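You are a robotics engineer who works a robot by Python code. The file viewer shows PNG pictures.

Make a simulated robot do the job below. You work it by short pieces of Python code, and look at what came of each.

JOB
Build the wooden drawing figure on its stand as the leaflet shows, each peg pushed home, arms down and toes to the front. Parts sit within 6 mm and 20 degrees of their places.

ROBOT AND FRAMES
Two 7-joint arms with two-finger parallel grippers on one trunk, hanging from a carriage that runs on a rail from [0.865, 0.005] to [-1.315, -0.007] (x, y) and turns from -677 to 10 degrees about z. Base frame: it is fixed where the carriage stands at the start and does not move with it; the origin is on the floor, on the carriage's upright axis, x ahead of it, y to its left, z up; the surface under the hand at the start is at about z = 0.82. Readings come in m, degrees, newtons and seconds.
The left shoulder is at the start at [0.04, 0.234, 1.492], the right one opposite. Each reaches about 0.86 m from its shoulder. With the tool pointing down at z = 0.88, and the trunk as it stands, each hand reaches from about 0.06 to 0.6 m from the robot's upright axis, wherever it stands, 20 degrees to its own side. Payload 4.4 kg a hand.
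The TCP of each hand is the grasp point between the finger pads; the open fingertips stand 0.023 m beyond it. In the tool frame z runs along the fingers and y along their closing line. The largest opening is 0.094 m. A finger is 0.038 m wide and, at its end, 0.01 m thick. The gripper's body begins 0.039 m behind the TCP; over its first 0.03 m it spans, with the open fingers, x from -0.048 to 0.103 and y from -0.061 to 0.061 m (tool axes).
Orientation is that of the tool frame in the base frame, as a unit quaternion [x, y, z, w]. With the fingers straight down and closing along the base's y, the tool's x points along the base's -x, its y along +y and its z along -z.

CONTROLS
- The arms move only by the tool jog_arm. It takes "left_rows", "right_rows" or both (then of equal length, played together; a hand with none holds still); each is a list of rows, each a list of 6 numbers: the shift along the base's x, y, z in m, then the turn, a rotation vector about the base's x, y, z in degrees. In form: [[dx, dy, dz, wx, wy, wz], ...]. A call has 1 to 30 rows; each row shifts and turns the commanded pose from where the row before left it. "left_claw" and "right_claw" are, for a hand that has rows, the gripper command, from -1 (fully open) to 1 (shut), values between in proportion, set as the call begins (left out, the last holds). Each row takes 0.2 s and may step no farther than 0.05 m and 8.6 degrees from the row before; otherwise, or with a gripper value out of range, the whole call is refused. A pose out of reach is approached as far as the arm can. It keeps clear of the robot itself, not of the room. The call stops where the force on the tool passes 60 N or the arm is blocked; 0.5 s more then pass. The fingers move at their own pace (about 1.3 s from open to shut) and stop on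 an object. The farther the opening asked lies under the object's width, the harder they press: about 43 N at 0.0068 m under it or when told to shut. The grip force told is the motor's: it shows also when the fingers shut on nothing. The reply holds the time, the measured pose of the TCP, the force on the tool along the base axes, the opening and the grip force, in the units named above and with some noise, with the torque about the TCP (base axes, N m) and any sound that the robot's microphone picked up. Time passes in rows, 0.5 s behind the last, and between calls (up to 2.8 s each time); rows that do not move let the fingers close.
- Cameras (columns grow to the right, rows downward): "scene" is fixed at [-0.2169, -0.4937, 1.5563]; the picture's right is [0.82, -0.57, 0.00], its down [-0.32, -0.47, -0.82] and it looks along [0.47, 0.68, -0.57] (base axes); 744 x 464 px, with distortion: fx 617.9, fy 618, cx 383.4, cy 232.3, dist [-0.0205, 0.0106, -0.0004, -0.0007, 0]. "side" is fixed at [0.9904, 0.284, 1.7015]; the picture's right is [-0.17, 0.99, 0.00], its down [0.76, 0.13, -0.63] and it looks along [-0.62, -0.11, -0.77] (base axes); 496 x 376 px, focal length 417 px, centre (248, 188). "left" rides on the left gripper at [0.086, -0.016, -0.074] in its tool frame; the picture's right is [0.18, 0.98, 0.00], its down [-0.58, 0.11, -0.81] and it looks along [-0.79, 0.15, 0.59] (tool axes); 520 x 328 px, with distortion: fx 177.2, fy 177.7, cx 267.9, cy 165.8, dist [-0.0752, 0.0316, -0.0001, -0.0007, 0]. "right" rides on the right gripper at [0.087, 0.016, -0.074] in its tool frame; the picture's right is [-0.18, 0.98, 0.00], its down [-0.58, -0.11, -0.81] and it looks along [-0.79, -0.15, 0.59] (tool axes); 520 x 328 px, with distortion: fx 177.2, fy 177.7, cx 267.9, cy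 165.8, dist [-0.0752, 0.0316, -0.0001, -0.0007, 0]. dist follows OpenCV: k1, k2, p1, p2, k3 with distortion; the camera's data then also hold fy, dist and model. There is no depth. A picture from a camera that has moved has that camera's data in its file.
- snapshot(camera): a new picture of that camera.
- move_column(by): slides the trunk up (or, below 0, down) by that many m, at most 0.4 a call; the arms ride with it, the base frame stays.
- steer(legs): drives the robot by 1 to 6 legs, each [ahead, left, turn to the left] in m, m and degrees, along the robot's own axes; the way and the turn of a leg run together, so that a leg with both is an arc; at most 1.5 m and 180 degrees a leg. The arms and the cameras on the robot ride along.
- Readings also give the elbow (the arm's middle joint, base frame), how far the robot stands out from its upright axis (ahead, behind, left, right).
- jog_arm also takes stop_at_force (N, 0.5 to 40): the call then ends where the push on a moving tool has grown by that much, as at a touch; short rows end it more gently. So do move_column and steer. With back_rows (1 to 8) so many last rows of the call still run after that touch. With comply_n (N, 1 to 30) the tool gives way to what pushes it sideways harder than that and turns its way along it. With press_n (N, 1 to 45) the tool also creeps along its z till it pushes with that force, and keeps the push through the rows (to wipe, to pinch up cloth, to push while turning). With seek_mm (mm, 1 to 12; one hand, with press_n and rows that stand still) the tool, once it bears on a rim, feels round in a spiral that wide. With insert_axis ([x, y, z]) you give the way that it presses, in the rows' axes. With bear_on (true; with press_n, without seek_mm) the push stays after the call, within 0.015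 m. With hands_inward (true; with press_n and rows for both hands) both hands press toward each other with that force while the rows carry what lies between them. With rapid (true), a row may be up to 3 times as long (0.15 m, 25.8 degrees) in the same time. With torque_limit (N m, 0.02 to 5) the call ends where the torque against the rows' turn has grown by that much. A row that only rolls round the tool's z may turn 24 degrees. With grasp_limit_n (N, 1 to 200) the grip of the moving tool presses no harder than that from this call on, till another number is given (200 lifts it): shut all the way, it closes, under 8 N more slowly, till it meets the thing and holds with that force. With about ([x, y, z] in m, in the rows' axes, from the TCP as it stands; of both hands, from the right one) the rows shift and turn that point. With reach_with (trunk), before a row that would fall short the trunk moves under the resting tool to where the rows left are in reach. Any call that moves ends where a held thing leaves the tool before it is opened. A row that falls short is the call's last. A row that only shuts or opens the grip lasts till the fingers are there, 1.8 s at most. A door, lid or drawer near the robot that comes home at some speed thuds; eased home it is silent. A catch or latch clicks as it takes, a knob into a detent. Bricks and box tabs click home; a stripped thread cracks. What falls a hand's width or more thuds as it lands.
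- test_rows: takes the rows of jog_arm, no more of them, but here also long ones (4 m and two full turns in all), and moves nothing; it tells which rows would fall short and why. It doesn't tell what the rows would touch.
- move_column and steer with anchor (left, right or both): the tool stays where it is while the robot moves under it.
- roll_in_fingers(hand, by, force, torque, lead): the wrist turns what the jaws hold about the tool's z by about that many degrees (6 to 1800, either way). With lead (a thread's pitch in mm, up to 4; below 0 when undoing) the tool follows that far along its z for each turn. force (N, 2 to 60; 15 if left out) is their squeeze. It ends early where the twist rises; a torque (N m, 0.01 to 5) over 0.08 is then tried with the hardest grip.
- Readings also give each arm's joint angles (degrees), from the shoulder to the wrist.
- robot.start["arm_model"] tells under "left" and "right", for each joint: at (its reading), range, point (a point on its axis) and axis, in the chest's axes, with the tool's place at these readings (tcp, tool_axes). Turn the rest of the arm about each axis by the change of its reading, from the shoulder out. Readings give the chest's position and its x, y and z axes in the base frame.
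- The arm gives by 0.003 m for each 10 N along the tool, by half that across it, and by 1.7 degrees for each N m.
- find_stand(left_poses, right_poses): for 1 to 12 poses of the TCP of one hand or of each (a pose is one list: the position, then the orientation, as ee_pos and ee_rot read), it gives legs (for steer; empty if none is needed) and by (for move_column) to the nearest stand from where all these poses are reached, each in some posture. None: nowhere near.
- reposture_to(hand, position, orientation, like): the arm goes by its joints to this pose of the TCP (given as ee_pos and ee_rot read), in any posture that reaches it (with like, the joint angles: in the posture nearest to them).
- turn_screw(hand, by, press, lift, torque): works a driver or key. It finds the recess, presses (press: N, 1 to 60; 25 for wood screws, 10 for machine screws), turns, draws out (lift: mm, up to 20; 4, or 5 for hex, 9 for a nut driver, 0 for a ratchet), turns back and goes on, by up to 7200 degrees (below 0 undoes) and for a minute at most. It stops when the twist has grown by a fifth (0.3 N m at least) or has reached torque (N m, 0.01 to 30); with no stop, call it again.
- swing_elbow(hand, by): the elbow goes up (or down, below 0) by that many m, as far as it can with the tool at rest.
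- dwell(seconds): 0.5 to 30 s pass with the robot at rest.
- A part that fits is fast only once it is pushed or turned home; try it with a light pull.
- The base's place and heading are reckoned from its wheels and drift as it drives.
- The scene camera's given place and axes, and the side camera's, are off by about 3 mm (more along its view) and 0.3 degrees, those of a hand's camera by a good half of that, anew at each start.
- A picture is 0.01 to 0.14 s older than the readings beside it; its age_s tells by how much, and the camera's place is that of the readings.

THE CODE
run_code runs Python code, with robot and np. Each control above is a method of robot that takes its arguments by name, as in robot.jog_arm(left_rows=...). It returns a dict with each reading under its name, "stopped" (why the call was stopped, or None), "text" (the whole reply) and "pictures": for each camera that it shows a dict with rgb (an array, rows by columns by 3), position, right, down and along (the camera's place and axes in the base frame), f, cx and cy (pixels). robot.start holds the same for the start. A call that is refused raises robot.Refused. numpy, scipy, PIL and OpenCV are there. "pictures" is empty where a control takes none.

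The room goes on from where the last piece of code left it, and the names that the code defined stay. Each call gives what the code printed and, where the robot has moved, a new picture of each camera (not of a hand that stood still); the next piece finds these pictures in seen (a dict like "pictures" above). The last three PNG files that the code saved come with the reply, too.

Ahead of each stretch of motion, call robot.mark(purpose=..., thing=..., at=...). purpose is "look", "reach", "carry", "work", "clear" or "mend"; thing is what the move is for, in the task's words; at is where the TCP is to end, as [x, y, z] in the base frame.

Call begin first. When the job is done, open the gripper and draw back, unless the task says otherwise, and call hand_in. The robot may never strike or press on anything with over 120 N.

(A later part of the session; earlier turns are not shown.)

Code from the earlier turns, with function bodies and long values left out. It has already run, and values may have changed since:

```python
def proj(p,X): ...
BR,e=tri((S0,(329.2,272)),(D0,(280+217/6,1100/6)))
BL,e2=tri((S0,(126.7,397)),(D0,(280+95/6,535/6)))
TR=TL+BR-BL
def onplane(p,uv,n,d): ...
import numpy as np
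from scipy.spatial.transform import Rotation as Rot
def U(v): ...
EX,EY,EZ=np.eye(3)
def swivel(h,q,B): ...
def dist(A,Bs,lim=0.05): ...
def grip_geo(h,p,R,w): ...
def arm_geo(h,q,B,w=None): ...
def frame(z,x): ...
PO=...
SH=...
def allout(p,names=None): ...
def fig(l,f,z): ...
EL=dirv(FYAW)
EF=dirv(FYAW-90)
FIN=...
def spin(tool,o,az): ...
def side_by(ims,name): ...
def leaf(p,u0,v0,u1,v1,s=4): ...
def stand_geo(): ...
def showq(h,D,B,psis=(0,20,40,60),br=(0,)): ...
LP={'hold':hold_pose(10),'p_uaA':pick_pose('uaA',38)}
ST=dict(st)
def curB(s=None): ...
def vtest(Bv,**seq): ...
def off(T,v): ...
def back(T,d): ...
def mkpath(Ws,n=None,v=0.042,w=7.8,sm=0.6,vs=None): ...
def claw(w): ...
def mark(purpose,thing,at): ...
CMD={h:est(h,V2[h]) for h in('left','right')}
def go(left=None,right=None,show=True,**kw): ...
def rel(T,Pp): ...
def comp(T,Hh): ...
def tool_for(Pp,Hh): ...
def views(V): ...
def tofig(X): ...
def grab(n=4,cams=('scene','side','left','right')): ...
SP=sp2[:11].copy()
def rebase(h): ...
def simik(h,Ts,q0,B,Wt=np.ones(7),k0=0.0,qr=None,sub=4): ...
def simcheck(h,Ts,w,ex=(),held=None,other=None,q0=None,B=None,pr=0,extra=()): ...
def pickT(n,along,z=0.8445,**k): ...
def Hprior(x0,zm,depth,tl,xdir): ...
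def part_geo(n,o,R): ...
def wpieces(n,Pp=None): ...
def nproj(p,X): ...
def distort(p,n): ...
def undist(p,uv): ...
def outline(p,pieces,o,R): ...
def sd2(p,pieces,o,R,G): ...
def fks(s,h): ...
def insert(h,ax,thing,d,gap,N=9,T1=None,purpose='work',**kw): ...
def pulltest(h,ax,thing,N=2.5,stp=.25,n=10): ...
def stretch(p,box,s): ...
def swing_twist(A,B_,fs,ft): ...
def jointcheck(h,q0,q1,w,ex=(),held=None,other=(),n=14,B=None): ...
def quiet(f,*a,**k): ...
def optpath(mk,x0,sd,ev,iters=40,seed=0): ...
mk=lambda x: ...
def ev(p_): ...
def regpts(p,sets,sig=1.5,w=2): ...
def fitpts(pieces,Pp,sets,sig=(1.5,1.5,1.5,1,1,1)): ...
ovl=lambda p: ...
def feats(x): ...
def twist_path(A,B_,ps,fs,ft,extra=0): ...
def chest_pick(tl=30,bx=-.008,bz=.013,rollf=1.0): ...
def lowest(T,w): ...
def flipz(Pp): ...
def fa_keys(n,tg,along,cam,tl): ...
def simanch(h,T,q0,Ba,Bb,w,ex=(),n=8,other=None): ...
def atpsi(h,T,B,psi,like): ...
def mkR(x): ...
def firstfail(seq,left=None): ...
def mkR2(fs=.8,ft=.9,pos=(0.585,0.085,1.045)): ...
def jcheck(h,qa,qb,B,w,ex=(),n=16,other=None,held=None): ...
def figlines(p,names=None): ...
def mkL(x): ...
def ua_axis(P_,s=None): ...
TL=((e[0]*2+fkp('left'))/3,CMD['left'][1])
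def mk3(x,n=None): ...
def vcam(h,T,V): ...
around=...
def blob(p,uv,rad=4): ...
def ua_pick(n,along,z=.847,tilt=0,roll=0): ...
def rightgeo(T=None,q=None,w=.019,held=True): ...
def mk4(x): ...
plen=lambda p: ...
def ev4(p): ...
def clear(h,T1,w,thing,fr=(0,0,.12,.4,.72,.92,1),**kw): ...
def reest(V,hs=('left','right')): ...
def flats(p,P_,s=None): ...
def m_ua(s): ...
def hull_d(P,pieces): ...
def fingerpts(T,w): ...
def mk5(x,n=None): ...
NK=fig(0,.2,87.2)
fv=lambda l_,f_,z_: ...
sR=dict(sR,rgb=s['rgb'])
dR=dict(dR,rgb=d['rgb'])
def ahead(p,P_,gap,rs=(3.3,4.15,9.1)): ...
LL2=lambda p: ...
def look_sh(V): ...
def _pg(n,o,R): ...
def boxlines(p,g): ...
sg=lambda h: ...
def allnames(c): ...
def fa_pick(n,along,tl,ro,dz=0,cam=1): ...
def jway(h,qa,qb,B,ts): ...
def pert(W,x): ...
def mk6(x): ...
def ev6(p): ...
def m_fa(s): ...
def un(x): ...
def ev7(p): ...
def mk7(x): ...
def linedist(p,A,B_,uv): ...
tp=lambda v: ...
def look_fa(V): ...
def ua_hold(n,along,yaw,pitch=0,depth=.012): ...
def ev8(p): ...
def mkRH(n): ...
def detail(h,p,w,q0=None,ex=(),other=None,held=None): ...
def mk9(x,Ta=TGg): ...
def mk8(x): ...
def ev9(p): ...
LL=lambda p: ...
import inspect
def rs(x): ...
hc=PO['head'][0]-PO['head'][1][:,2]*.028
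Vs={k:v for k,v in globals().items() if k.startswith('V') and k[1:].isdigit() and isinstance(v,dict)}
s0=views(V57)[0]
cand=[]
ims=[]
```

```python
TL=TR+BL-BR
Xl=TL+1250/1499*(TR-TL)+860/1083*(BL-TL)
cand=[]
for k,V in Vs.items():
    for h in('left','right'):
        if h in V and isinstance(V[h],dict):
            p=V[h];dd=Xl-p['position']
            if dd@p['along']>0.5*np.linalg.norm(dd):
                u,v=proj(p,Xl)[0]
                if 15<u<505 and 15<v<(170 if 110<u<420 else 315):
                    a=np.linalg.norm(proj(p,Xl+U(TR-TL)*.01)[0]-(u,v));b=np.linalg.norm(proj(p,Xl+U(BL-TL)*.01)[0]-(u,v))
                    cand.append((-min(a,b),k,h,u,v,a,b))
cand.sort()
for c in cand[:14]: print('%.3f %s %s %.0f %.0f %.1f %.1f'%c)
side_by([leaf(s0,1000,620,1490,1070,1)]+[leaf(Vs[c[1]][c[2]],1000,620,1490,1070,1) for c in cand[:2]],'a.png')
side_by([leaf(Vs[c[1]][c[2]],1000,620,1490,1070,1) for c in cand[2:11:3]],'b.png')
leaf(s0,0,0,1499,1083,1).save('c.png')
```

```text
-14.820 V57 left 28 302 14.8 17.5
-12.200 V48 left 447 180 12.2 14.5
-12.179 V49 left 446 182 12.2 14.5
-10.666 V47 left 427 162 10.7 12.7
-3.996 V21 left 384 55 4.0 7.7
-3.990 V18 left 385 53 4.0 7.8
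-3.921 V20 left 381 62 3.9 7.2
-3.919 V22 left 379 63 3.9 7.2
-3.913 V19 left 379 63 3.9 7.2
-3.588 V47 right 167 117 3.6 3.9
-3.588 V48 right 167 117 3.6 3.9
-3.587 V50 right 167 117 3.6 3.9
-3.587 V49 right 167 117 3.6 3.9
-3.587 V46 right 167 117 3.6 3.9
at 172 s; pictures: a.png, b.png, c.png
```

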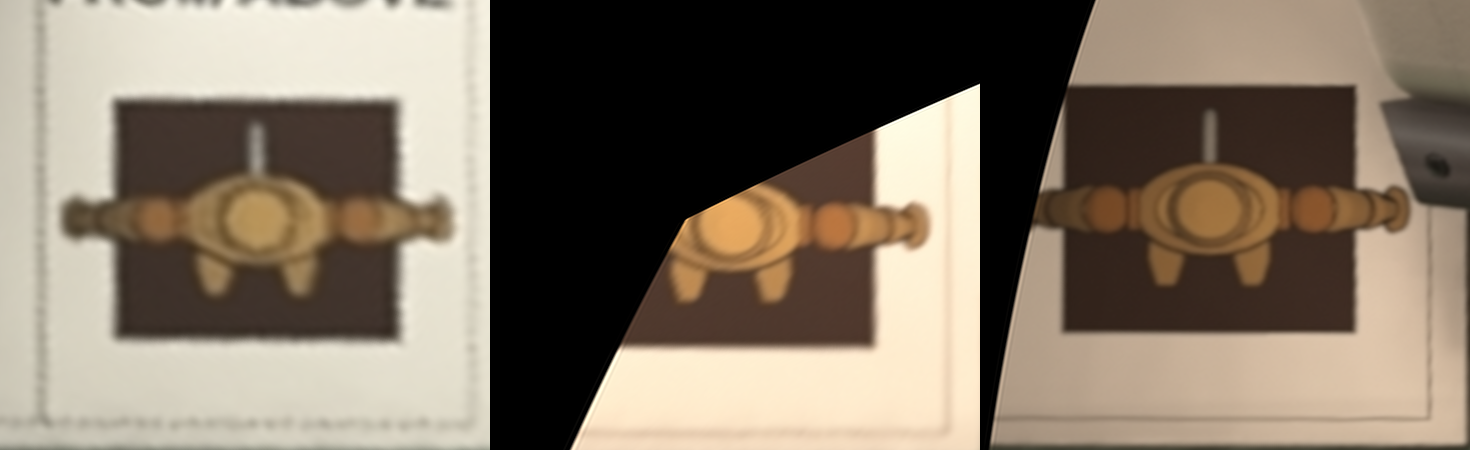

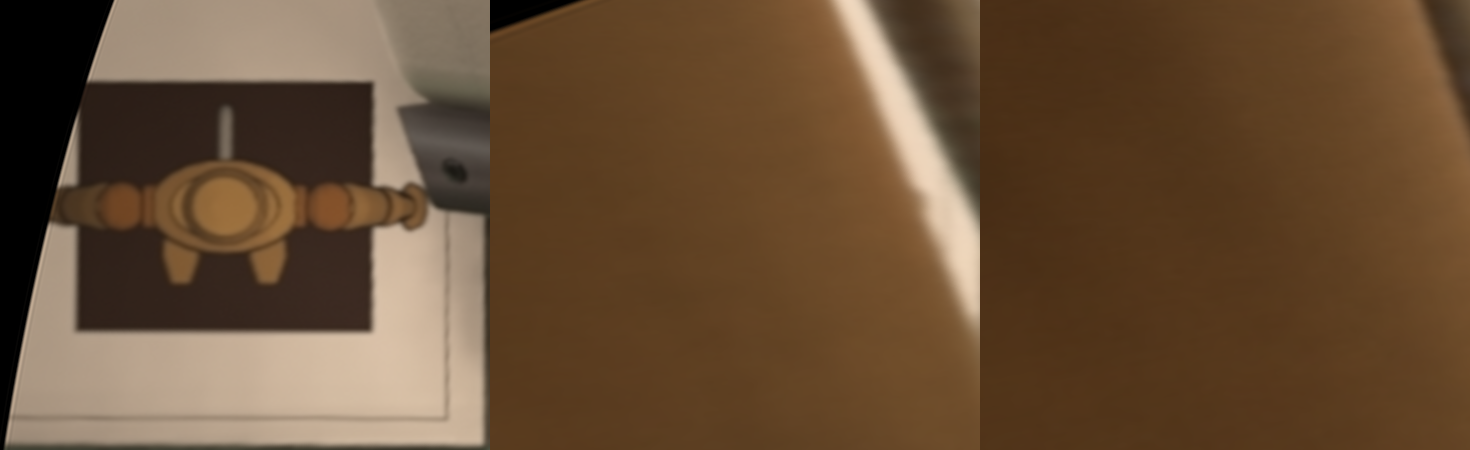

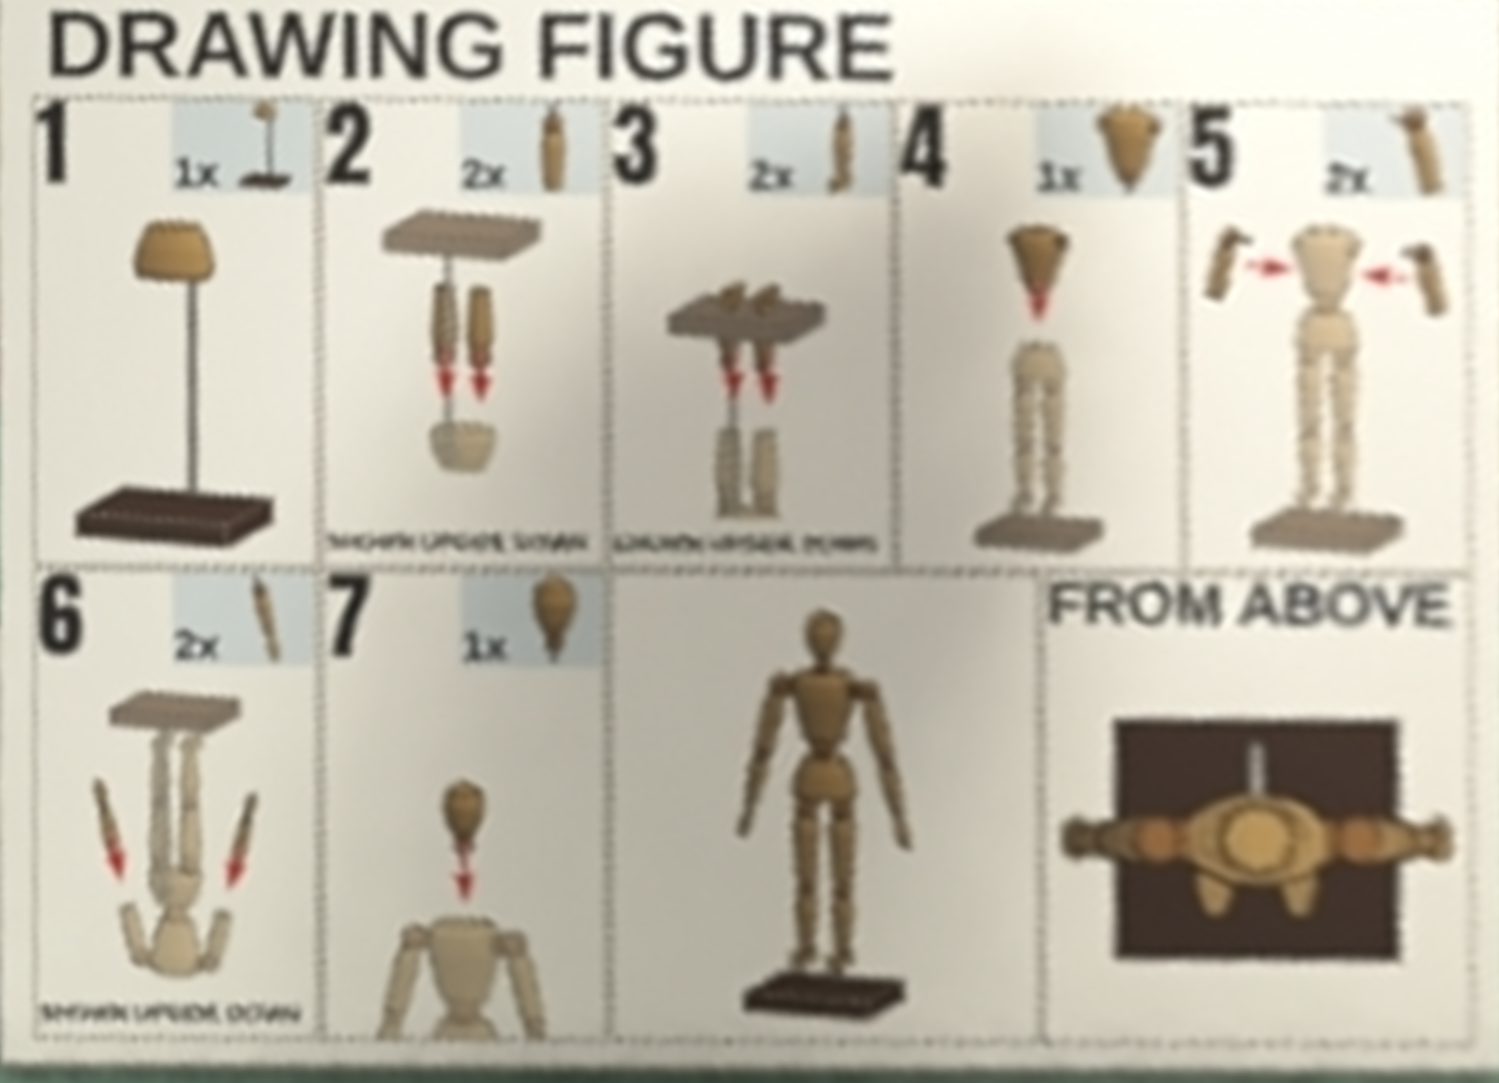

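```python
side_by([leaf(Vs['V48']['left'],1140,750,1320,910,4),leaf(Vs['V49']['left'],1135,746,1315,906,4)],'a.png')
print(np.linalg.norm(TR-TL)/1499,np.linalg.norm(BL-TL)/1083)
```

```text
0.0002812320033592691 0.00028150270915673945
at 172 s; pictures: a.png
```

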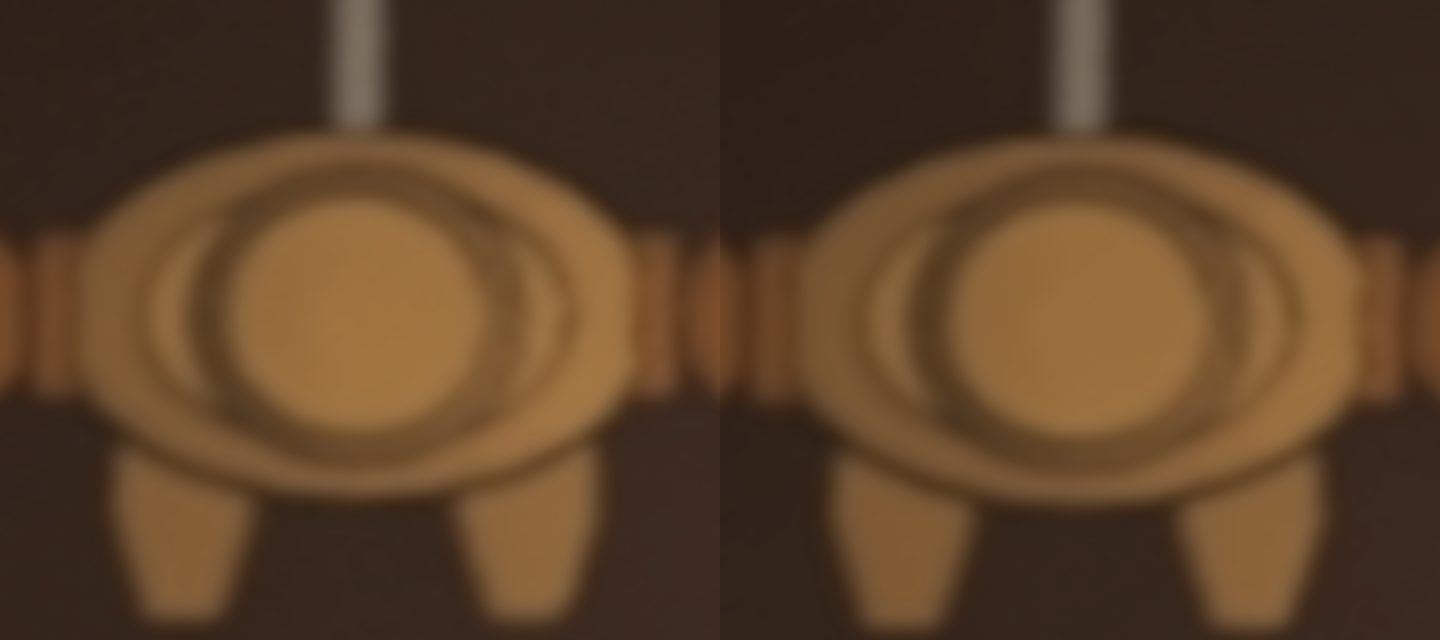

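```python
for g_ in stand_geo()[:4]: print(g_[:2],[np.round(np.array(a),4).tolist() if np.size(a)<13 else np.shape(a) for a in g_[2:]])
print(SH['chest'],SP)
side_by([leaf(Vs['V48']['left'],1060,690,1430,970,4)],'a.png')
```

```text
('b', 'plate') [[0.4357, 0.2086, 0.8292], [[0.9705, -0.2411, 0.0], [0.2411, 0.9705, 0.0], [0.0, -0.0, 1.0]], [0.065, 0.055, 0.008]]
('c', 'rod') [[0.4256, 0.2494, 0.8372], [0.4256, 0.2494, 1.0522], 0.003, 0.003]
('c', 'rod') [[0.4256, 0.2494, 1.0522], [0.4357, 0.2086, 1.0522], 0.003, 0.003]
('y', 'pelvis') [[0.4192, 0.2045, 1.0412], [0.0, 0.0, 1.0], 0.016, 0.012]
[15.1 13.1 18.3 13.5 21.3 70.  19.4 33.5 87.  15.4 27.  69.5 36.7  8.5] [13.7862 21.7629 14.9143 16.3768 29.7805 33.8326 20.8631 33.9191 42.     19.2766 30.9551]
at 172 s; pictures: a.png
```

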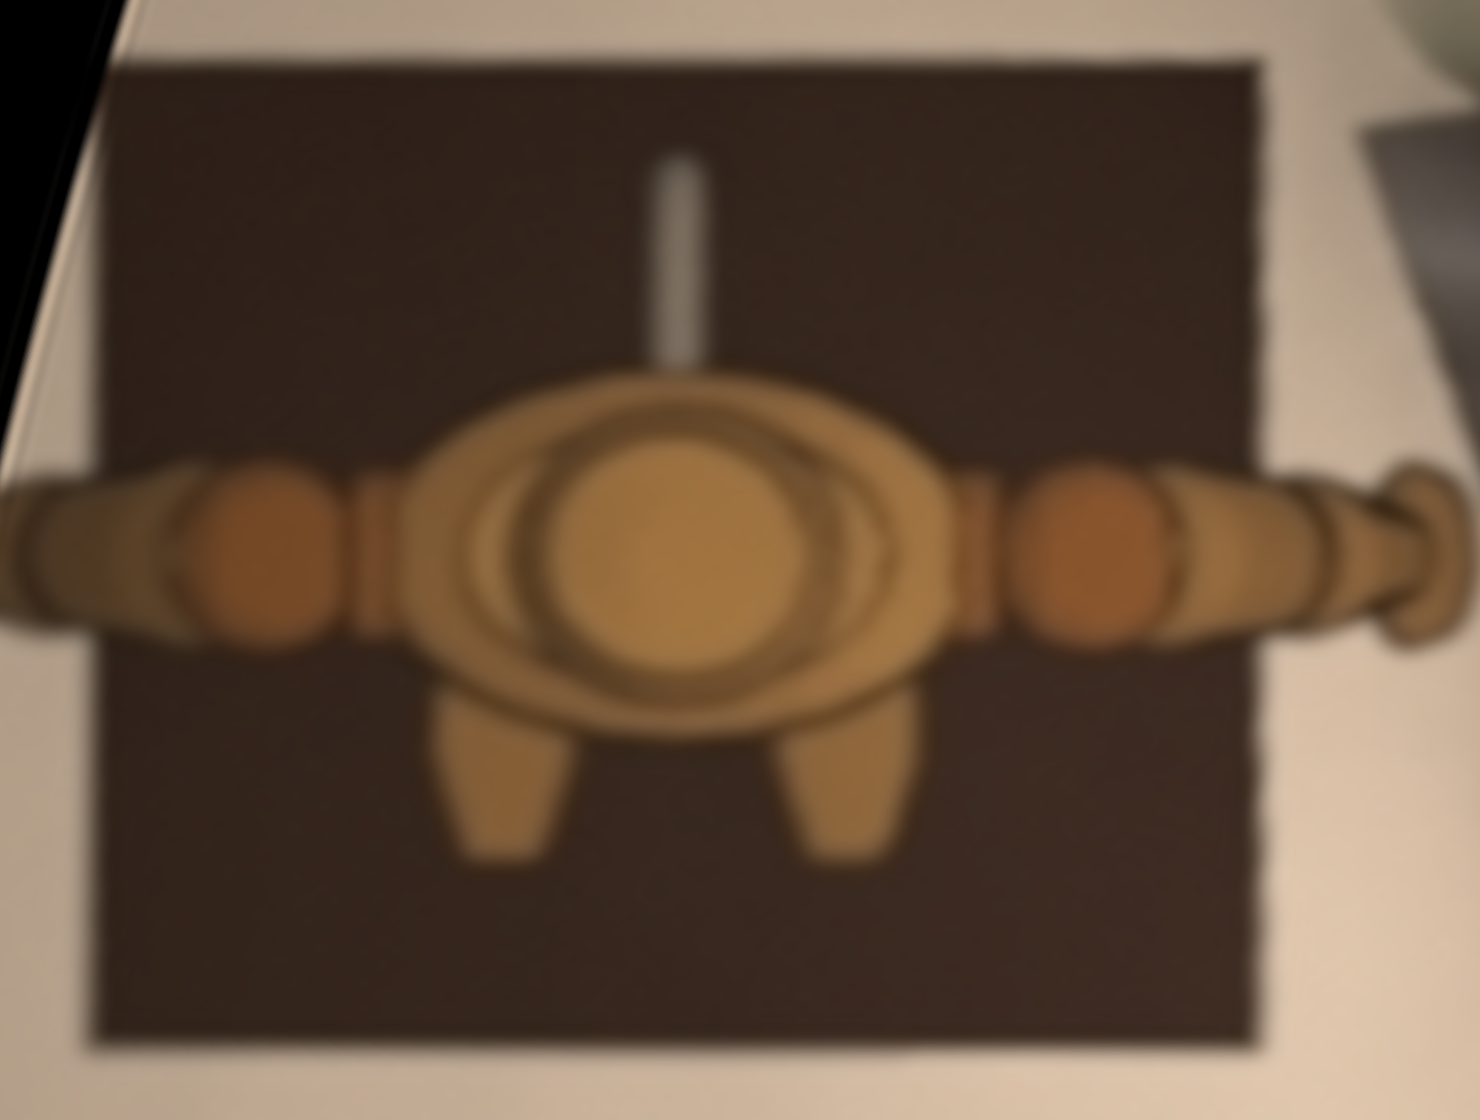

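```python
SH['head'][-1]=0.925
rebase('right')
TR0=CMD['right'];TL0=CMD['left']
TR1=back(TR0,.040);TL1=back(TL0,.030)
B=curB()
qR1=simik('right',[TR0,TR1],ST['right_joint angles'],B)[-1];print(np.round(qR1),TR1[0])
azF=np.degrees(np.arctan2(-EF[1],-EF[0]));print(azF)
for cm in(1,-1):
  for tl in(-30,-15,0,15,30):
    Tp=pickT('head',38,cam=cm,tilt=tl,z=.8445+abs(tl)*.00025)
    Hh=rel(Tp,PO['head']);Tf=spin(tool_for(FIN['head'],Hh),FIN['head'][0],azF)
    print(cm,tl,'z',np.round(Tp[1][:,2],2),np.round(Tf[1][:,2],2),'rot %.0f %.0f'%(np.degrees(Rot.from_matrix(Tp[1]@TR1[1].T).magnitude()),np.degrees(Rot.from_matrix(Tp[1]@Tf[1].T).magnitude())),'low %.4f'%lowest(Tp,.05))
    showq('right',{'pick':Tp,'ins':Tf},B,psis=(30,45,60))
```

```text
[-23.   7. -51.  83.  99. -49.  69.] [0.3889 0.1438 1.0978]
103.95
1 -30 z [ 0.45  0.22 -0.87] [-0.23  0.91  0.33] rot 155 106 low 0.0021
pick      |  -22  -16  -33   21 -132  -31  124 y-0.11 |  -20  -15  -47   21 -114  -33  121 y-0.11 |  -18  -13  -61   21  -99  -36  119 y-0.12
ins       |  -23   -6  -40   83   99  -70 -120 y-0.17 |  -17    0  -51   83  111  -60 -123 y-0.21 |   -9    5  -64   83  125  -50 -129 y-0.24
1 -15 z [ 0.23  0.11 -0.97] [-0.24  0.97  0.08] rot 146 106 low 0.0006
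pick      |  -23  -15  -34   33  -80  -26   74 y-0.11 |  -20  -12  -48   33  -68  -30   77 y-0.13 |  -17  -10  -62   33  -57  -34   81 y-0.14
ins       |  -26   -4  -42   94   80  -63 -105 y-0.18 |  -19    1  -52   94   88  -51 -104 y-0.22 |  -10    7  -64   94   98  -39 -105 y-0.25
1 0 z [ 0.  0. -1.] [-0.24  0.95 -0.18] rot 138 106 low 0.0010
pick      |  -19  -18  -35   31  -48  -35   47 y-0.10 |  -16  -15  -48   31  -38  -38   52 y-0.11 |  -13  -13  -62   31  -28  -40   58 y-0.12
ins       |  -28   -5  -44  102   57  -61  -90 y-0.18 |  -20    1  -54  102   62  -50  -82 y-0.22 |  -10    7  -65  102   65  -39  -74 y-0.25
1 15 z [-0.23 -0.11 -0.97] [-0.22  0.88 -0.43] rot 130 106 low 0.0006
pick      |  -12  -21  -34   23  -32  -45   36 y-0.08 |  -10  -19  -48   23  -20  -47   40 y-0.09 |   -8  -17  -62   23   -8  -48   44 y-0.09
ins       |  -29   -6  -47  108   35  -66  -75 y-0.17 |  -20    0  -56  108   37  -58  -64 y-0.21 |  -10    6  -66  108   38  -50  -51 y-0.24
1 30 z [-0.45 -0.22 -0.87] [-0.18  0.74 -0.65] rot 123 106 low 0.0021
pick      | far | far | far
ins       |  -30   -9  -51  112   15  -75  -65 y-0.15 |  -20   -2  -59  112   18  -71  -52 y-0.19 |  -10    2  -69  112   21  -66  -39 y-0.22
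-1 -30 z [-0.45 -0.22 -0.87] [-0.18  0.74 -0.65] rot 125 106 low 0.0021
pick      | far | far | far
ins       |  -30   -9  -51  112   15  -75  114 y-0.15 |  -20   -2  -59  112   18  -71  127 y-0.19 |  -10    2  -69  112   21  -66  140 y-0.22
-1 -15 z [-0.23 -0.11 -0.97] [-0.22  0.88 -0.43] rot 114 106 low 0.0006
pick      |  -12  -21  -34   23  -32  -45 -143 y-0.08 |  -10  -19  -48   23  -20  -47 -139 y-0.09 |   -8  -17  -62   23   -8  -48 -135 y-0.09
ins       |  -29   -6  -47  108   35  -66  104 y-0.17 |  -20    0  -56  108   37  -58  115 y-0.21 |  -10    6  -66  108   38  -50  128 y-0.24
-1 0 z [ 0.  0. -1.] [-0.24  0.95 -0.18] rot 104 106 low 0.0010
pick      |  -19  -18  -35   31  -48  -35 -132 y-0.10 |  -16  -15  -48   31  -38  -38 -127 y-0.11 |  -13  -13  -62   31  -28  -40 -121 y-0.12
ins       |  -28   -5  -44  102   57  -61   89 y-0.18 |  -20    1  -54  102   62  -50   97 y-0.22 |  -10    7  -65  102   65  -39  105 y-0.25
-1 15 z [ 0.23  0.11 -0.97] [-0.24  0.97  0.08] rot 95 106 low 0.0006
pick      |  -23  -15  -34   33  -80  -26 -105 y-0.11 |  -20  -12  -48   33  -68  -30 -102 y-0.13 |  -17  -10  -62   33  -57  -34  -98 y-0.14
ins       |  -26   -4  -42   94   80  -63   74 y-0.18 |  -19    1  -52   94   88  -51   75 y-0.22 |  -10    7  -64   94   98  -39   74 y-0.25
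-1 30 z [ 0.45  0.22 -0.87] [-0.23  0.91  0.33] rot 87 106 low 0.0021
pick      |  -22  -16  -33   21 -132  -31  -55 y-0.11 |  -20  -15  -47   21 -114  -33  -58 y-0.11 |  -18  -13  -61   21  -99  -36  -60 y-0.12
ins       |  -23   -6  -40   83   99  -70   59 y-0.17 |  -17    0  -51   83  111  -60   56 y-0.21 |   -9    5  -64   83  125  -50   50 y-0.24
at 172 s; pictures: none, as the robot has not moved
```

```python
PO['head']=(PO['head'][0]+[0,0,.001],PO['head'][1])
Tp=pickT('head',37,cam=1,z=.847);Th=off(Tp,[0,0,.065])
TL2=(np.array([.322,.232,1.135]),TL1[1])
def mkR(x):
    Ws,tw=twist_path(TR1[1],Th[1],[np.array([.385,.10,1.085])+x[0:3],np.array([.35,.07,1.01])+x[3:6],Th[0]+[0,0,.03]],[x[6],x[7],1],[x[8],x[9],1])
    Ws[0]=pert(Ws[0],np.r_[0,0,0,x[10:13]]);Ws[1]=pert(Ws[1],np.r_[0,0,0,x[13:16]])
    return mkpath([TR1]+Ws+[Th])
x0=np.r_[np.zeros(6),.25,.7,.25,.7,np.zeros(6)]
pR=mkR(x0)
qL1=simik('left',[TL0,TL1],ST['left_joint angles'],B)[-1]
def leftpath(n):
    p=mkpath([TL1,(np.array([.318,.205,1.075]),TL1[1]),TL2],n=8);return p+[p[-1]]*(n-len(p))
pL=leftpath(31);qL=simik('left',pL,qL1,B);LG=[arm_geo('left',q,B)+grip_geo('left',*T,.026) for q,T in zip(qL,pL)]
qs,_=simcheck('right',pR,.055,ex=('head',),other=LG,q0=qR1,pr=2)
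simcheck('left',pL[:10],.026,q0=qL1,pr=3)
print(vtest(None,right=pR[::2]+[Th,Tp],left=pL[:len(pR[::2])+2]))
```

```text
right n 22 step 0.021 7.6 err 0.0000 maxdq 8 minmargin 23 min|q6| 38 qend [-13   0 -79  63 -15 -61  60] psi 77 
    grip (0.0197, 'tip', 'chest', 0) arm (0.0755, 'wrist', 'faB', 22) part (9,) other (0.019, 'tip', 'finger', 1)
[[-23   7 -51  83  99 -49  69]
 [-22   9 -53  87  93 -46  69]
 [-22  13 -55  93  79 -40  71]
 [-23  16 -57  97  63 -38  74]
 [-22  16 -59  98  48 -41  76]
 [-22  16 -61  98  33 -45  75]
 [-22  15 -63  97  19 -48  74]
 [-22  13 -65  95   5 -51  73]
 [-20  11 -69  90  -3 -56  69]
 [-17   8 -74  83  -8 -62  64]
 [-15   3 -78  73 -13 -66  60]
 [-13   0 -79  63 -15 -61  60]]
left n 9 step 0.021 0.0 err 0.0000 maxdq 4 minmargin 15 min|q6| 85 qend [ -51   35  -56  101 -105  -86  -50] psi 62 
    grip (0.0151, 'tip', 'faB', 2) arm (0.0892, 'elbow', 'wall', 8) part (9,) other (0.1, None, None, 0)
[[ -42   22  -58   79 -107  -85  -43]
 [ -45   26  -57   86 -106  -85  -45]
 [ -50   33  -56   98 -105  -85  -49]
 [ -51   35  -56  101 -105  -86  -50]]
right hand would fall short: row 14 (row 14: the arm would meet the robot's body; short by 0.006 m and 0.0 degrees; the last pose is in reach with the trunk moved by -0.05 m; with reach_with the robot looks for a place from which the rows are in reach)
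at 172 s; pictures: scene, side
```

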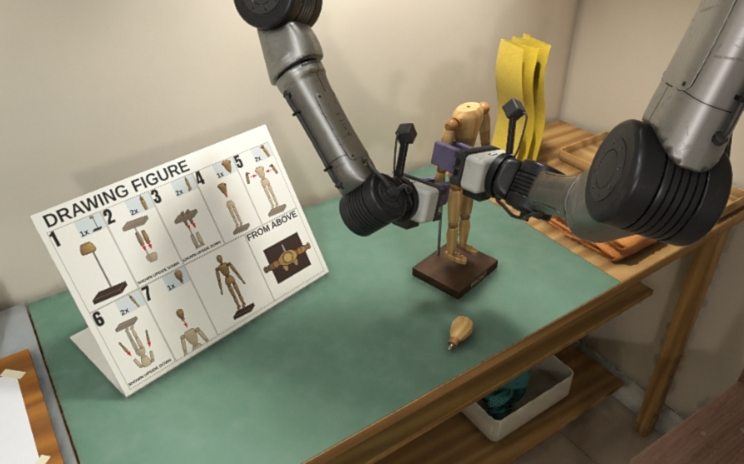

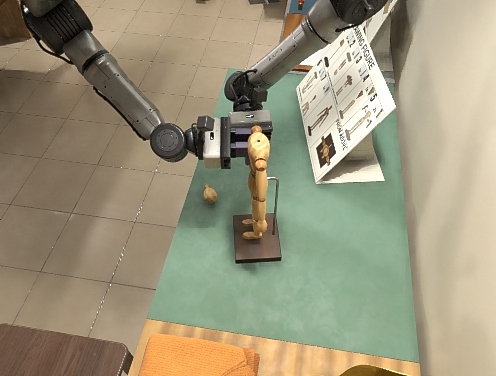

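```python
for tl,rl in((-10,0),(-10,4),(-10,-4),(0,5),(0,-5),(-10,7),(-10,-7)):
    Tq=pickT('head',37,cam=1,z=.847,tilt=tl,roll=rl);Tq=back(Tq,.003-lowest(Tq,.048))
    seq=pR[::2]+[back(Tq,.06),back(Tq,.03),back(Tq,.01),Tq,back(Tq,-.004)]
    print(tl,rl,np.round(Tq[0],4),np.round(Tq[1][:,2],2),vtest(None,right=seq,left=pL[:len(seq)])[:200])
```

```text
-10 0 [0.3303 0.0685 0.8494] [ 0.16  0.08 -0.98] every row is in reach
-10 4 [0.3295 0.0692 0.8516] [ 0.19  0.01 -0.98] right hand would fall short: row 16, 17 (row 16: the arm would meet the robot's body; short by 0.007 m and 0.0 degrees; the last pose is in reach with the trunk moved by -0.05 m; with reach_with the r
-10 -4 [0.3304 0.0674 0.8516] [ 0.12  0.14 -0.98] every row is in reach
0 5 [0.3318 0.0704 0.8494] [ 0.04 -0.08 -1.  ] right hand would fall short: row 15, 16, 17 (row 15: the arm would meet the robot's body; short by 0.01 m and 0.0 degrees; the last pose is in reach with the trunk moved by -0.1 m; with reach_with the
0 -5 [0.3328 0.0685 0.8494] [-0.04  0.08 -1.  ] every row is in reach
-10 7 [0.3289 0.07   0.8532] [ 0.21 -0.03 -0.98] right hand would fall short: row 15, 16, 17 (row 15: the arm would meet the robot's body; short by 0.005 m and 0.0 degrees; the last pose is in reach with the trunk moved by -0.05 m; with reach_with t
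-10 -7 [0.3306 0.0664 0.8532] [ 0.1   0.19 -0.98] every row is in reach
at 172 s; pictures: scene, side
```

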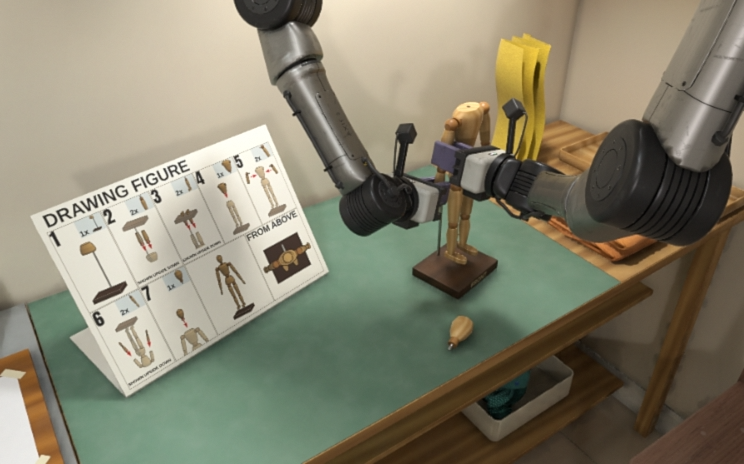

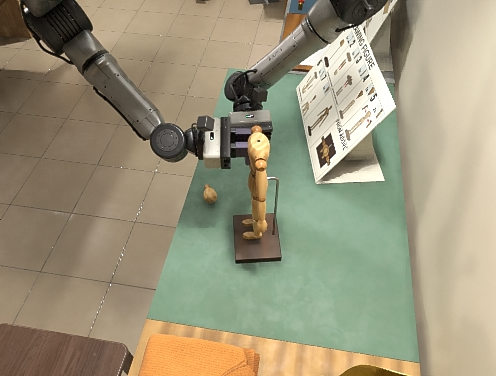

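```python
fr=(0,0,.12,.4,.72,.92,1)
p1=[(TL0[0]+(TL1[0]-TL0[0])*f,TL0[1]) for f in fr];p2=[(TR0[0]+(TR1[0]-TR0[0])*f,TR0[1]) for f in fr]
print([round(dist(grip_geo('left',*a,.026),grip_geo('right',*b,.026))[0],4) for a,b in zip(p1,p2)])
print(vtest(None,left=p1,right=p2))
ok=min(dist(grip_geo('left',*a,.026),grip_geo('right',*b,.026))[0] for a,b in zip(p1,p2))>.003
if ok:
    mark('clear','forearm and upper arm',TL1[0])
    r=go(left=p1,right=p2,left_claw=claw(.026),right_claw=claw(.026))
    V58=grab(4);reest(V58)
    s_=dict(sR,rgb=V58['scene']['rgb']);d_=dict(dR,rgb=V58['side']['rgb']);l=V58['left'];r_=V58['right']
    Xc=fig(-50,0,10)
    side_by([around(s_,Xc,70,560,gamma=.8,lines=figlines(s_),step=20),around(l,Xc,80,500,gamma=.8,step=20),around(r_,Xc,80,500,gamma=.7,step=20)],'a.png')
```

```text
[0.0066, 0.0066, 0.0078, 0.0187, 0.0233, 0.0235, 0.0241]
every row is in reach
t 174.2 stopped: None
  left [0.3231, 0.1784, 1.0476] cmd [0.3227 0.1788 1.0491] dR [-0.   0.1 -0.6] F [-0.1, 0.1, -1.4] T [-0.01, -0.02, -0.01] w 0.0265 0.0 
      q [-41.8, 21.5, -57.8, 78.7, -106.7, -84.7, -43.0] E [0.1729, 0.3472, 1.348] psi 59.8
  right [0.3889, 0.1434, 1.0984] cmd [0.3889 0.1438 1.0978] dR [-0.   0.1  0. ] F [0.2, -0.2, 0.3] T [-0.02, 0.0, 0.03] w 0.0256 0.0 
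      q [-22.9, 6.9, -50.8, 82.9, 99.1, -49.3, 68.9] E [0.2754, -0.2548, 1.2717] psi 47.3
  left joints allow a turn about the tool's z of: [160.0, -210.0] | right joints allow a turn about the tool's z of: [140.0, -240.0] | stands out: [0.258, 0.263, 0.431, 0.333] | chest position: [0.36, 0.0014, 1.6233]
left off [-0.0004 -0.0009 -0.0017] [ 0.0479  0.096  -0.5782]
right off [ 0.0002 -0.0011  0.0001] [-0.0019  0.0361 -0.0779]
at 174 s; pictures: scene, right, left, side, a.png
```

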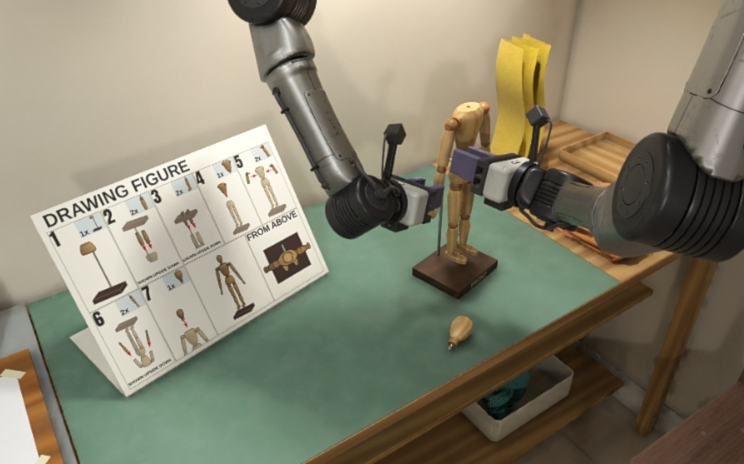

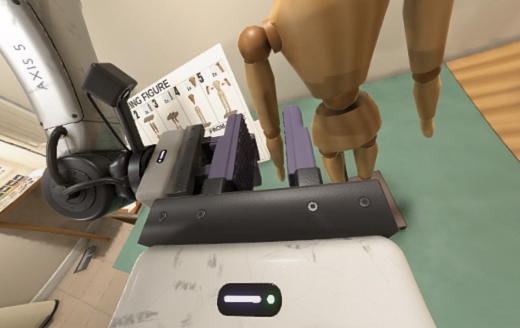

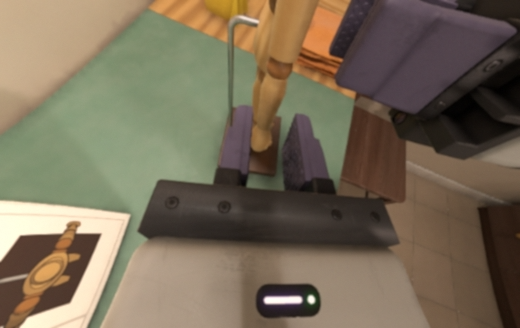

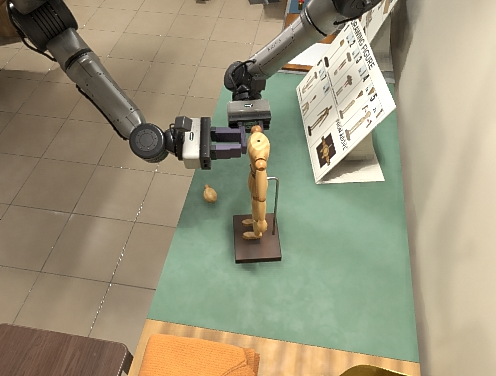

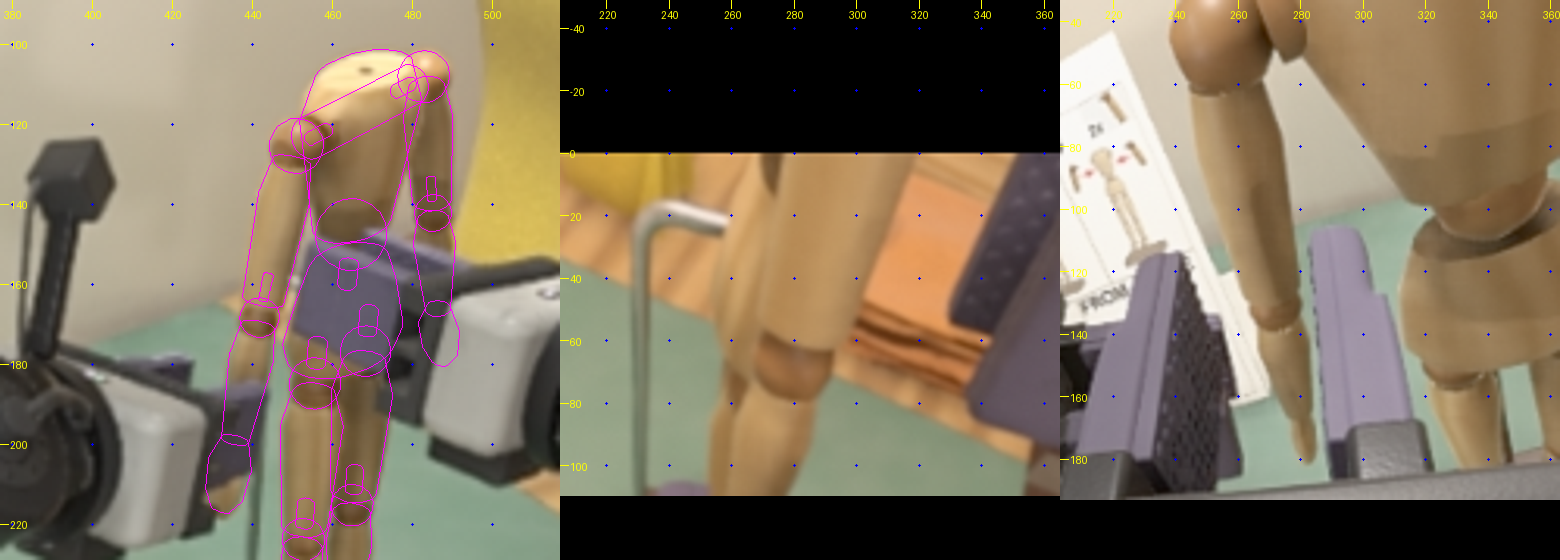

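```python
B=curB();TR1=CMD['right'];TL1=CMD['left']
Tp=pickT('head',37,cam=1,z=.847,tilt=-10,roll=-3);Tp=back(Tp,.003-lowest(Tp,.048));Th=back(Tp,.055)
TL2=(np.array([.318,.228,1.135]),TL1[1])
def leftpath(n):
    p=mkpath([TL1,(np.array([.312,.185,1.065]),TL1[1]),TL2],n=10);return p+[p[-1]]*(n-len(p))
pL=leftpath(31);qL=simik('left',pL,ST['left_joint angles'],B);LG=[arm_geo('left',q,B)+grip_geo('left',*T,.026) for q,T in zip(qL,pL)]
def mkR(x):
    Ws,tw=twist_path(TR1[1],Th[1],[np.array([.385,.10,1.075])+x[0:3],np.array([.345,.06,1.0])+x[3:6],back(Th,.025)[0]],[x[6],x[7],1],[x[8],x[9],1])
    return mkpath([TR1]+Ws+[Th])
pR=mkR(np.r_[np.zeros(6),.2,.66,.2,.7])
qs,_=simcheck('right',pR,.052,ex=('head',),other=LG,pr=2)
simcheck('left',pL[:12],.026,pr=5)
print(vtest(None,right=pR[1:]+[Tp],left=pL[1:len(pR)+1]))
Hh=rel(Tp,PO['head']);Tf=spin(tool_for(FIN['head'],Hh),FIN['head'][0],azF);print(Tf,np.c_[EL,EF,EZ].T@comp(Tf,Hh)[1])
for h,T in(('left',TL2),('right',off(Tf,[0,0,.022]))):
    vc=vcam(h,T,V58);print(h,proj(vc,NK),proj(vc,NK+[0,0,.022]),proj(vc,NK+[0,0,.01]),tofig(vc['position']))
def mkC(x):
    Tv=off(Tf,[0,0,.022])
    Ws,tw=twist_path(Tp[1],Tf[1],[back(Tp,.03)[0],np.array([.36,.06,1.0])+x[0:3],np.array([.42,.10,1.16])+x[3:6],Tv[0]+fv(0,40,10)],[0,x[6],x[7],1],[0,x[8],x[9],1])
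    return mkpath([Tp]+Ws+[Tv],vs=[.015,.04,.04,.035,.018])
pC=mkC(np.r_[np.zeros(6),.35,.8,.35,.8])
qP=atpsi('right',Tp,B,70,qs[-1]);print(np.round(qP))
simcheck('right',pC[1:],.036,ex=('head',),held=('head',Hh),other=LG[-1],q0=qP,pr=2);
```

```text
right n 22 step 0.019 7.8 err 0.0004 maxdq 8 minmargin 22 min|q6| 36 qend [-25  -1 -61  63 -36 -46  55] psi 58 
    grip (0.021, 'tip', 'chest', 0) arm (0.1, None, None, 0) part (9,) other (0.0212, 'tip', 'finger', 1)
[[-23   7 -51  83  99 -49  69]
 [-23   9 -52  86  94 -46  67]
 [-24  13 -53  91  84 -40  63]
 [-24  15 -55  93  71 -36  62]
 [-24  16 -57  94  56 -36  63]
 [-25  16 -57  94  39 -37  63]
 [-27  15 -57  94  23 -37  61]
 [-30  13 -56  92   7 -36  58]
 [-30  10 -57  88  -6 -40  55]
 [-29   7 -58  82 -19 -45  53]
 [-28   3 -61  73 -31 -48  52]
 [-25  -1 -61  63 -36 -46  55]]
left n 11 step 0.017 0.0 err 0.0009 maxdq 4 minmargin 15 min|q6| 85 qend [ -51   34  -56  100 -106  -86  -50] psi 63 
    grip (0.0167, 'tip', 'faB', 0) arm (0.0912, 'elbow', 'wall', 10) part (9,) other (0.1, None, None, 0)
[[ -42   22  -58   79 -107  -85  -43]
 [ -47   28  -57   90 -107  -85  -47]
 [ -51   34  -56  100 -106  -86  -50]]
every row is in reach
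(array([0.4386, 0.1949, 1.1976]), array([[ 0.0015, -0.9705, -0.2411],
       [-0.0079, -0.2411,  0.9705],
       [-1.    ,  0.0004, -0.008 ]])) [[-0.0686 -0.9976 -0.    ]
 [ 0.9976 -0.0686 -0.    ]
 [-0.     -0.     -1.    ]]
left [[346.6698  25.059 ]] [[367.0298 -10.2278]] [[354.9243  10.7642]] [-154.7998  -63.4781  166.0737]
right [[240.3938  39.1103]] [[252.971   85.9039]] [[246.7104  62.5967]] [-16.7775  88.4926  63.033 ]
[-15.  -7. -72.  39. -36. -37.  72.]
right n 19 step 0.033 7.8 err 0.0046 maxdq 10 minmargin 16 min|q6| 0 qend [  22   12 -103  102   -2    4   21] psi 105 
    grip (0.0419, 'tip', 'chest', 19) arm (0.0855, 'wrist', 'faB', 0) part (0.0077, 'head peg', 'chest', 19) other (0.0787, 'tip', 'tip', 19)
[[ -15   -7  -72   39  -36  -37   72]
 [ -18    0  -72   57  -31  -44   63]
 [ -16   10  -78   75  -20  -42   51]
 [  -9   18  -85   88   -9  -38   40]
 [  -2   23  -91   97   -3  -31   34]
 [   6   25  -97  104   -1  -23   29]
 [  15   25 -103  108    2  -13   25]
 [  21   23 -105  110    1   -4   23]
 [  24   18 -104  107   -1    4   21]
 [  23   13 -103  103   -2    4   21]]
at 174 s; pictures: scene, side
```

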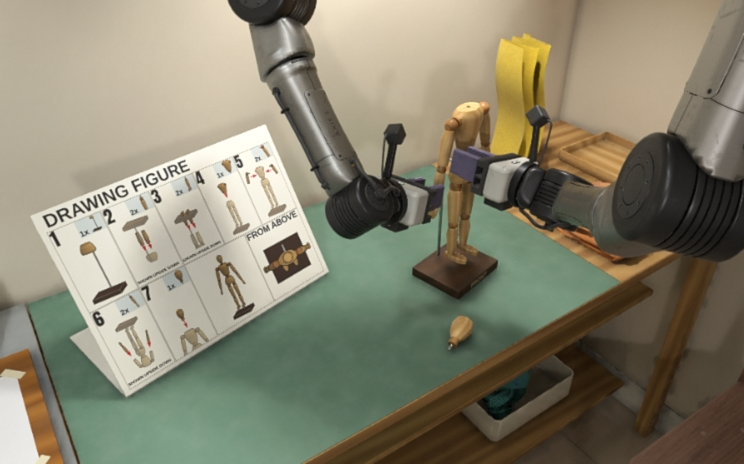

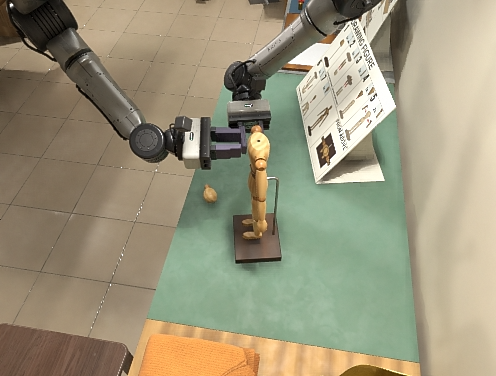

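```python
zL=U(TL1[1][:,2]*[1,1,0]);TL2=(np.array([.322,.222,1.15]),frame(zL,EZ))
vc=vcam('left',TL2,V58);print(proj(vc,NK),proj(vc,NK+[0,0,.022]),proj(vc,NK+[0,0,.05]),tofig(vc['position']))
def leftpath(n):
    p=mkpath([TL1,(np.array([.312,.185,1.065]),TL1[1]),TL2],n=11);return p+[p[-1]]*(n-len(p))
pL=leftpath(31);qL,_=simcheck('left',pL,.026);LG=[arm_geo('left',q,B)+grip_geo('left',*T,.026) for q,T in zip(qL,pL)]
qs,_=simcheck('right',pR,.052,ex=('head',),other=LG)
qP=simik('right',[Th,Tp],qs[-1],B)[-1];print(np.round(qP),swivel('right',qP,B))
for sw in((.35,.8,.35,.8),(.1,.7,.6,1),(.6,1,.2,.7),(.5,.95,.5,.95),(.6,1,.05,.5)):
    pC=mkC(np.r_[np.zeros(6),sw]);print(sw)
    simcheck('right',pC,.036,ex=('head',),held=('head',Hh),other=LG[-1],q0=qP);
```

```text
[[313.5563  72.9567]] [[322.4997  49.7476]] [[337.0883  11.951 ]] [-181.5095  -53.9916  163.    ]
left n 30 step 0.017 3.2 err 0.0009 maxdq 2 minmargin 18 min|q6| 85 qend [ -48   31  -57   93 -119  -97  -48] psi 62 
    grip (0.0167, 'tip', 'faB', 0) arm (0.1, None, None, 0) part (9,) other (0.1, None, None, 0)
right n 22 step 0.019 7.8 err 0.0004 maxdq 8 minmargin 22 min|q6| 36 qend [-25  -1 -61  63 -36 -46  55] psi 58 
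    grip (0.021, 'tip', 'chest', 0) arm (0.1, None, None, 0) part (9,) other (0.0212, 'tip', 'finger', 1)
[-18.  -9. -60.  39. -43. -34.  66.] 57.54209939361186
(0.35, 0.8, 0.35, 0.8)
right n 20 step 0.033 7.8 err 0.0000 maxdq 10 minmargin 14 min|q6| 0 qend [  23   12 -104  102   11    4    9] psi 107 
    grip (0.0419, 'tip', 'chest', 20) arm (0.0885, 'wrist', 'faB', 0) part (0.0077, 'head peg', 'chest', 20) other (0.066, 'tip', 'tip', 20)
(0.1, 0.7, 0.6, 1)
right n 22 step 0.029 7.8 err 0.0000 maxdq 9 minmargin 14 min|q6| 3 qend [  24   11 -105  102   27    5   -7] psi 108 
    grip (0.0419, 'tip', 'chest', 22) arm (0.0885, 'wrist', 'faB', 0) part (0.0077, 'head peg', 'chest', 22) other (0.066, 'tip', 'tip', 22)
(0.6, 1, 0.2, 0.7)
right n 22 step 0.034 7.6 err 0.0000 maxdq 9 minmargin 14 min|q6| 1 qend [  22   12 -103  102   -2    4   21] psi 105 
    grip (0.0419, 'tip', 'chest', 22) arm (0.0885, 'wrist', 'faB', 0) part (0.0077, 'head peg', 'chest', 22) other (0.066, 'tip', 'tip', 22)
(0.5, 0.95, 0.5, 0.95)
right n 22 step 0.035 7.8 err 0.0000 maxdq 8 minmargin 14 min|q6| 0 qend [  22   12 -103  102   -2    4   21] psi 105 
    grip (0.0419, 'tip', 'chest', 22) arm (0.0885, 'wrist', 'faB', 0) part (0.0077, 'head peg', 'chest', 22) other (0.066, 'tip', 'tip', 22)
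(0.6, 1, 0.05, 0.5)
right n 23 step 0.030 7.8 err 0.0000 maxdq 10 minmargin 14 min|q6| 1 qend [  23   12 -103  102    1    4   18] psi 106 
    grip (0.0419, 'tip', 'chest', 23) arm (0.0885, 'wrist', 'faB', 0) part (0.0077, 'head peg', 'chest', 23) other (0.066, 'tip', 'tip', 23)
at 174 s; pictures: none, as the robot has not moved
```

```python
pLL=pL[:len(pR)]
t=vtest(None,right=pR[1:]+[Tp],left=pL[1:len(pR)+1]);print(t)
if t.startswith('every'):
    mark('reach','head',Tp[0])
    r=go(left=pLL,right=pR,right_claw=claw(.052))
    V59=grab(4);reest(V59)
    s_,d_,l,r_=views(V59)
    side_by([around(r_,hc,60,700,gamma=.8,lines=allout(r_,['head']),step=10),around(s_,hc+[0,0,.02],50,700,gamma=.8,lines=allout(s_,['head']))],'a.png')
```

```text
every row is in reach
t 179.1 stopped: None
  left [0.3218, 0.2231, 1.1523] cmd [0.322 0.222 1.15 ] dR [-0.3  0.1 -0. ] F [-0.2, 0.5, -0.1] T [-0.02, 0.0, 0.02] w 0.0265 0.1 
      q [-48.3, 30.7, -56.4, 92.7, -119.1, -97.0, -47.4] E [0.1579, 0.402, 1.388] psi 61.4
  right [0.323, 0.063, 0.9058] cmd [0.3231 0.0609 0.9052] dR [ 0.1 -0.3 -0. ] F [0.4, -0.4, 0.0] T [0.02, 0.04, -0.02] w 0.0513 0.1 
      q [-25.2, -0.9, -61.0, 62.4, -36.6, -45.3, 55.2] E [0.2543, -0.2031, 1.277] psi 57.4
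  left joints allow a turn about the tool's z of: [140.0, -220.0] | right joints allow a turn about the tool's z of: [50.0, -240.0] | stands out: [0.258, 0.273, 0.487, 0.302] | chest position: [0.36, 0.0014, 1.6233]
left off [0.0007 0.0007 0.0014] [-0.2722  0.0973 -0.0029]
right off [ 0.0004  0.0013 -0.0003] [-0.0133 -0.37    0.0556]
at 179 s; pictures: scene, right, left, side, a.png
```

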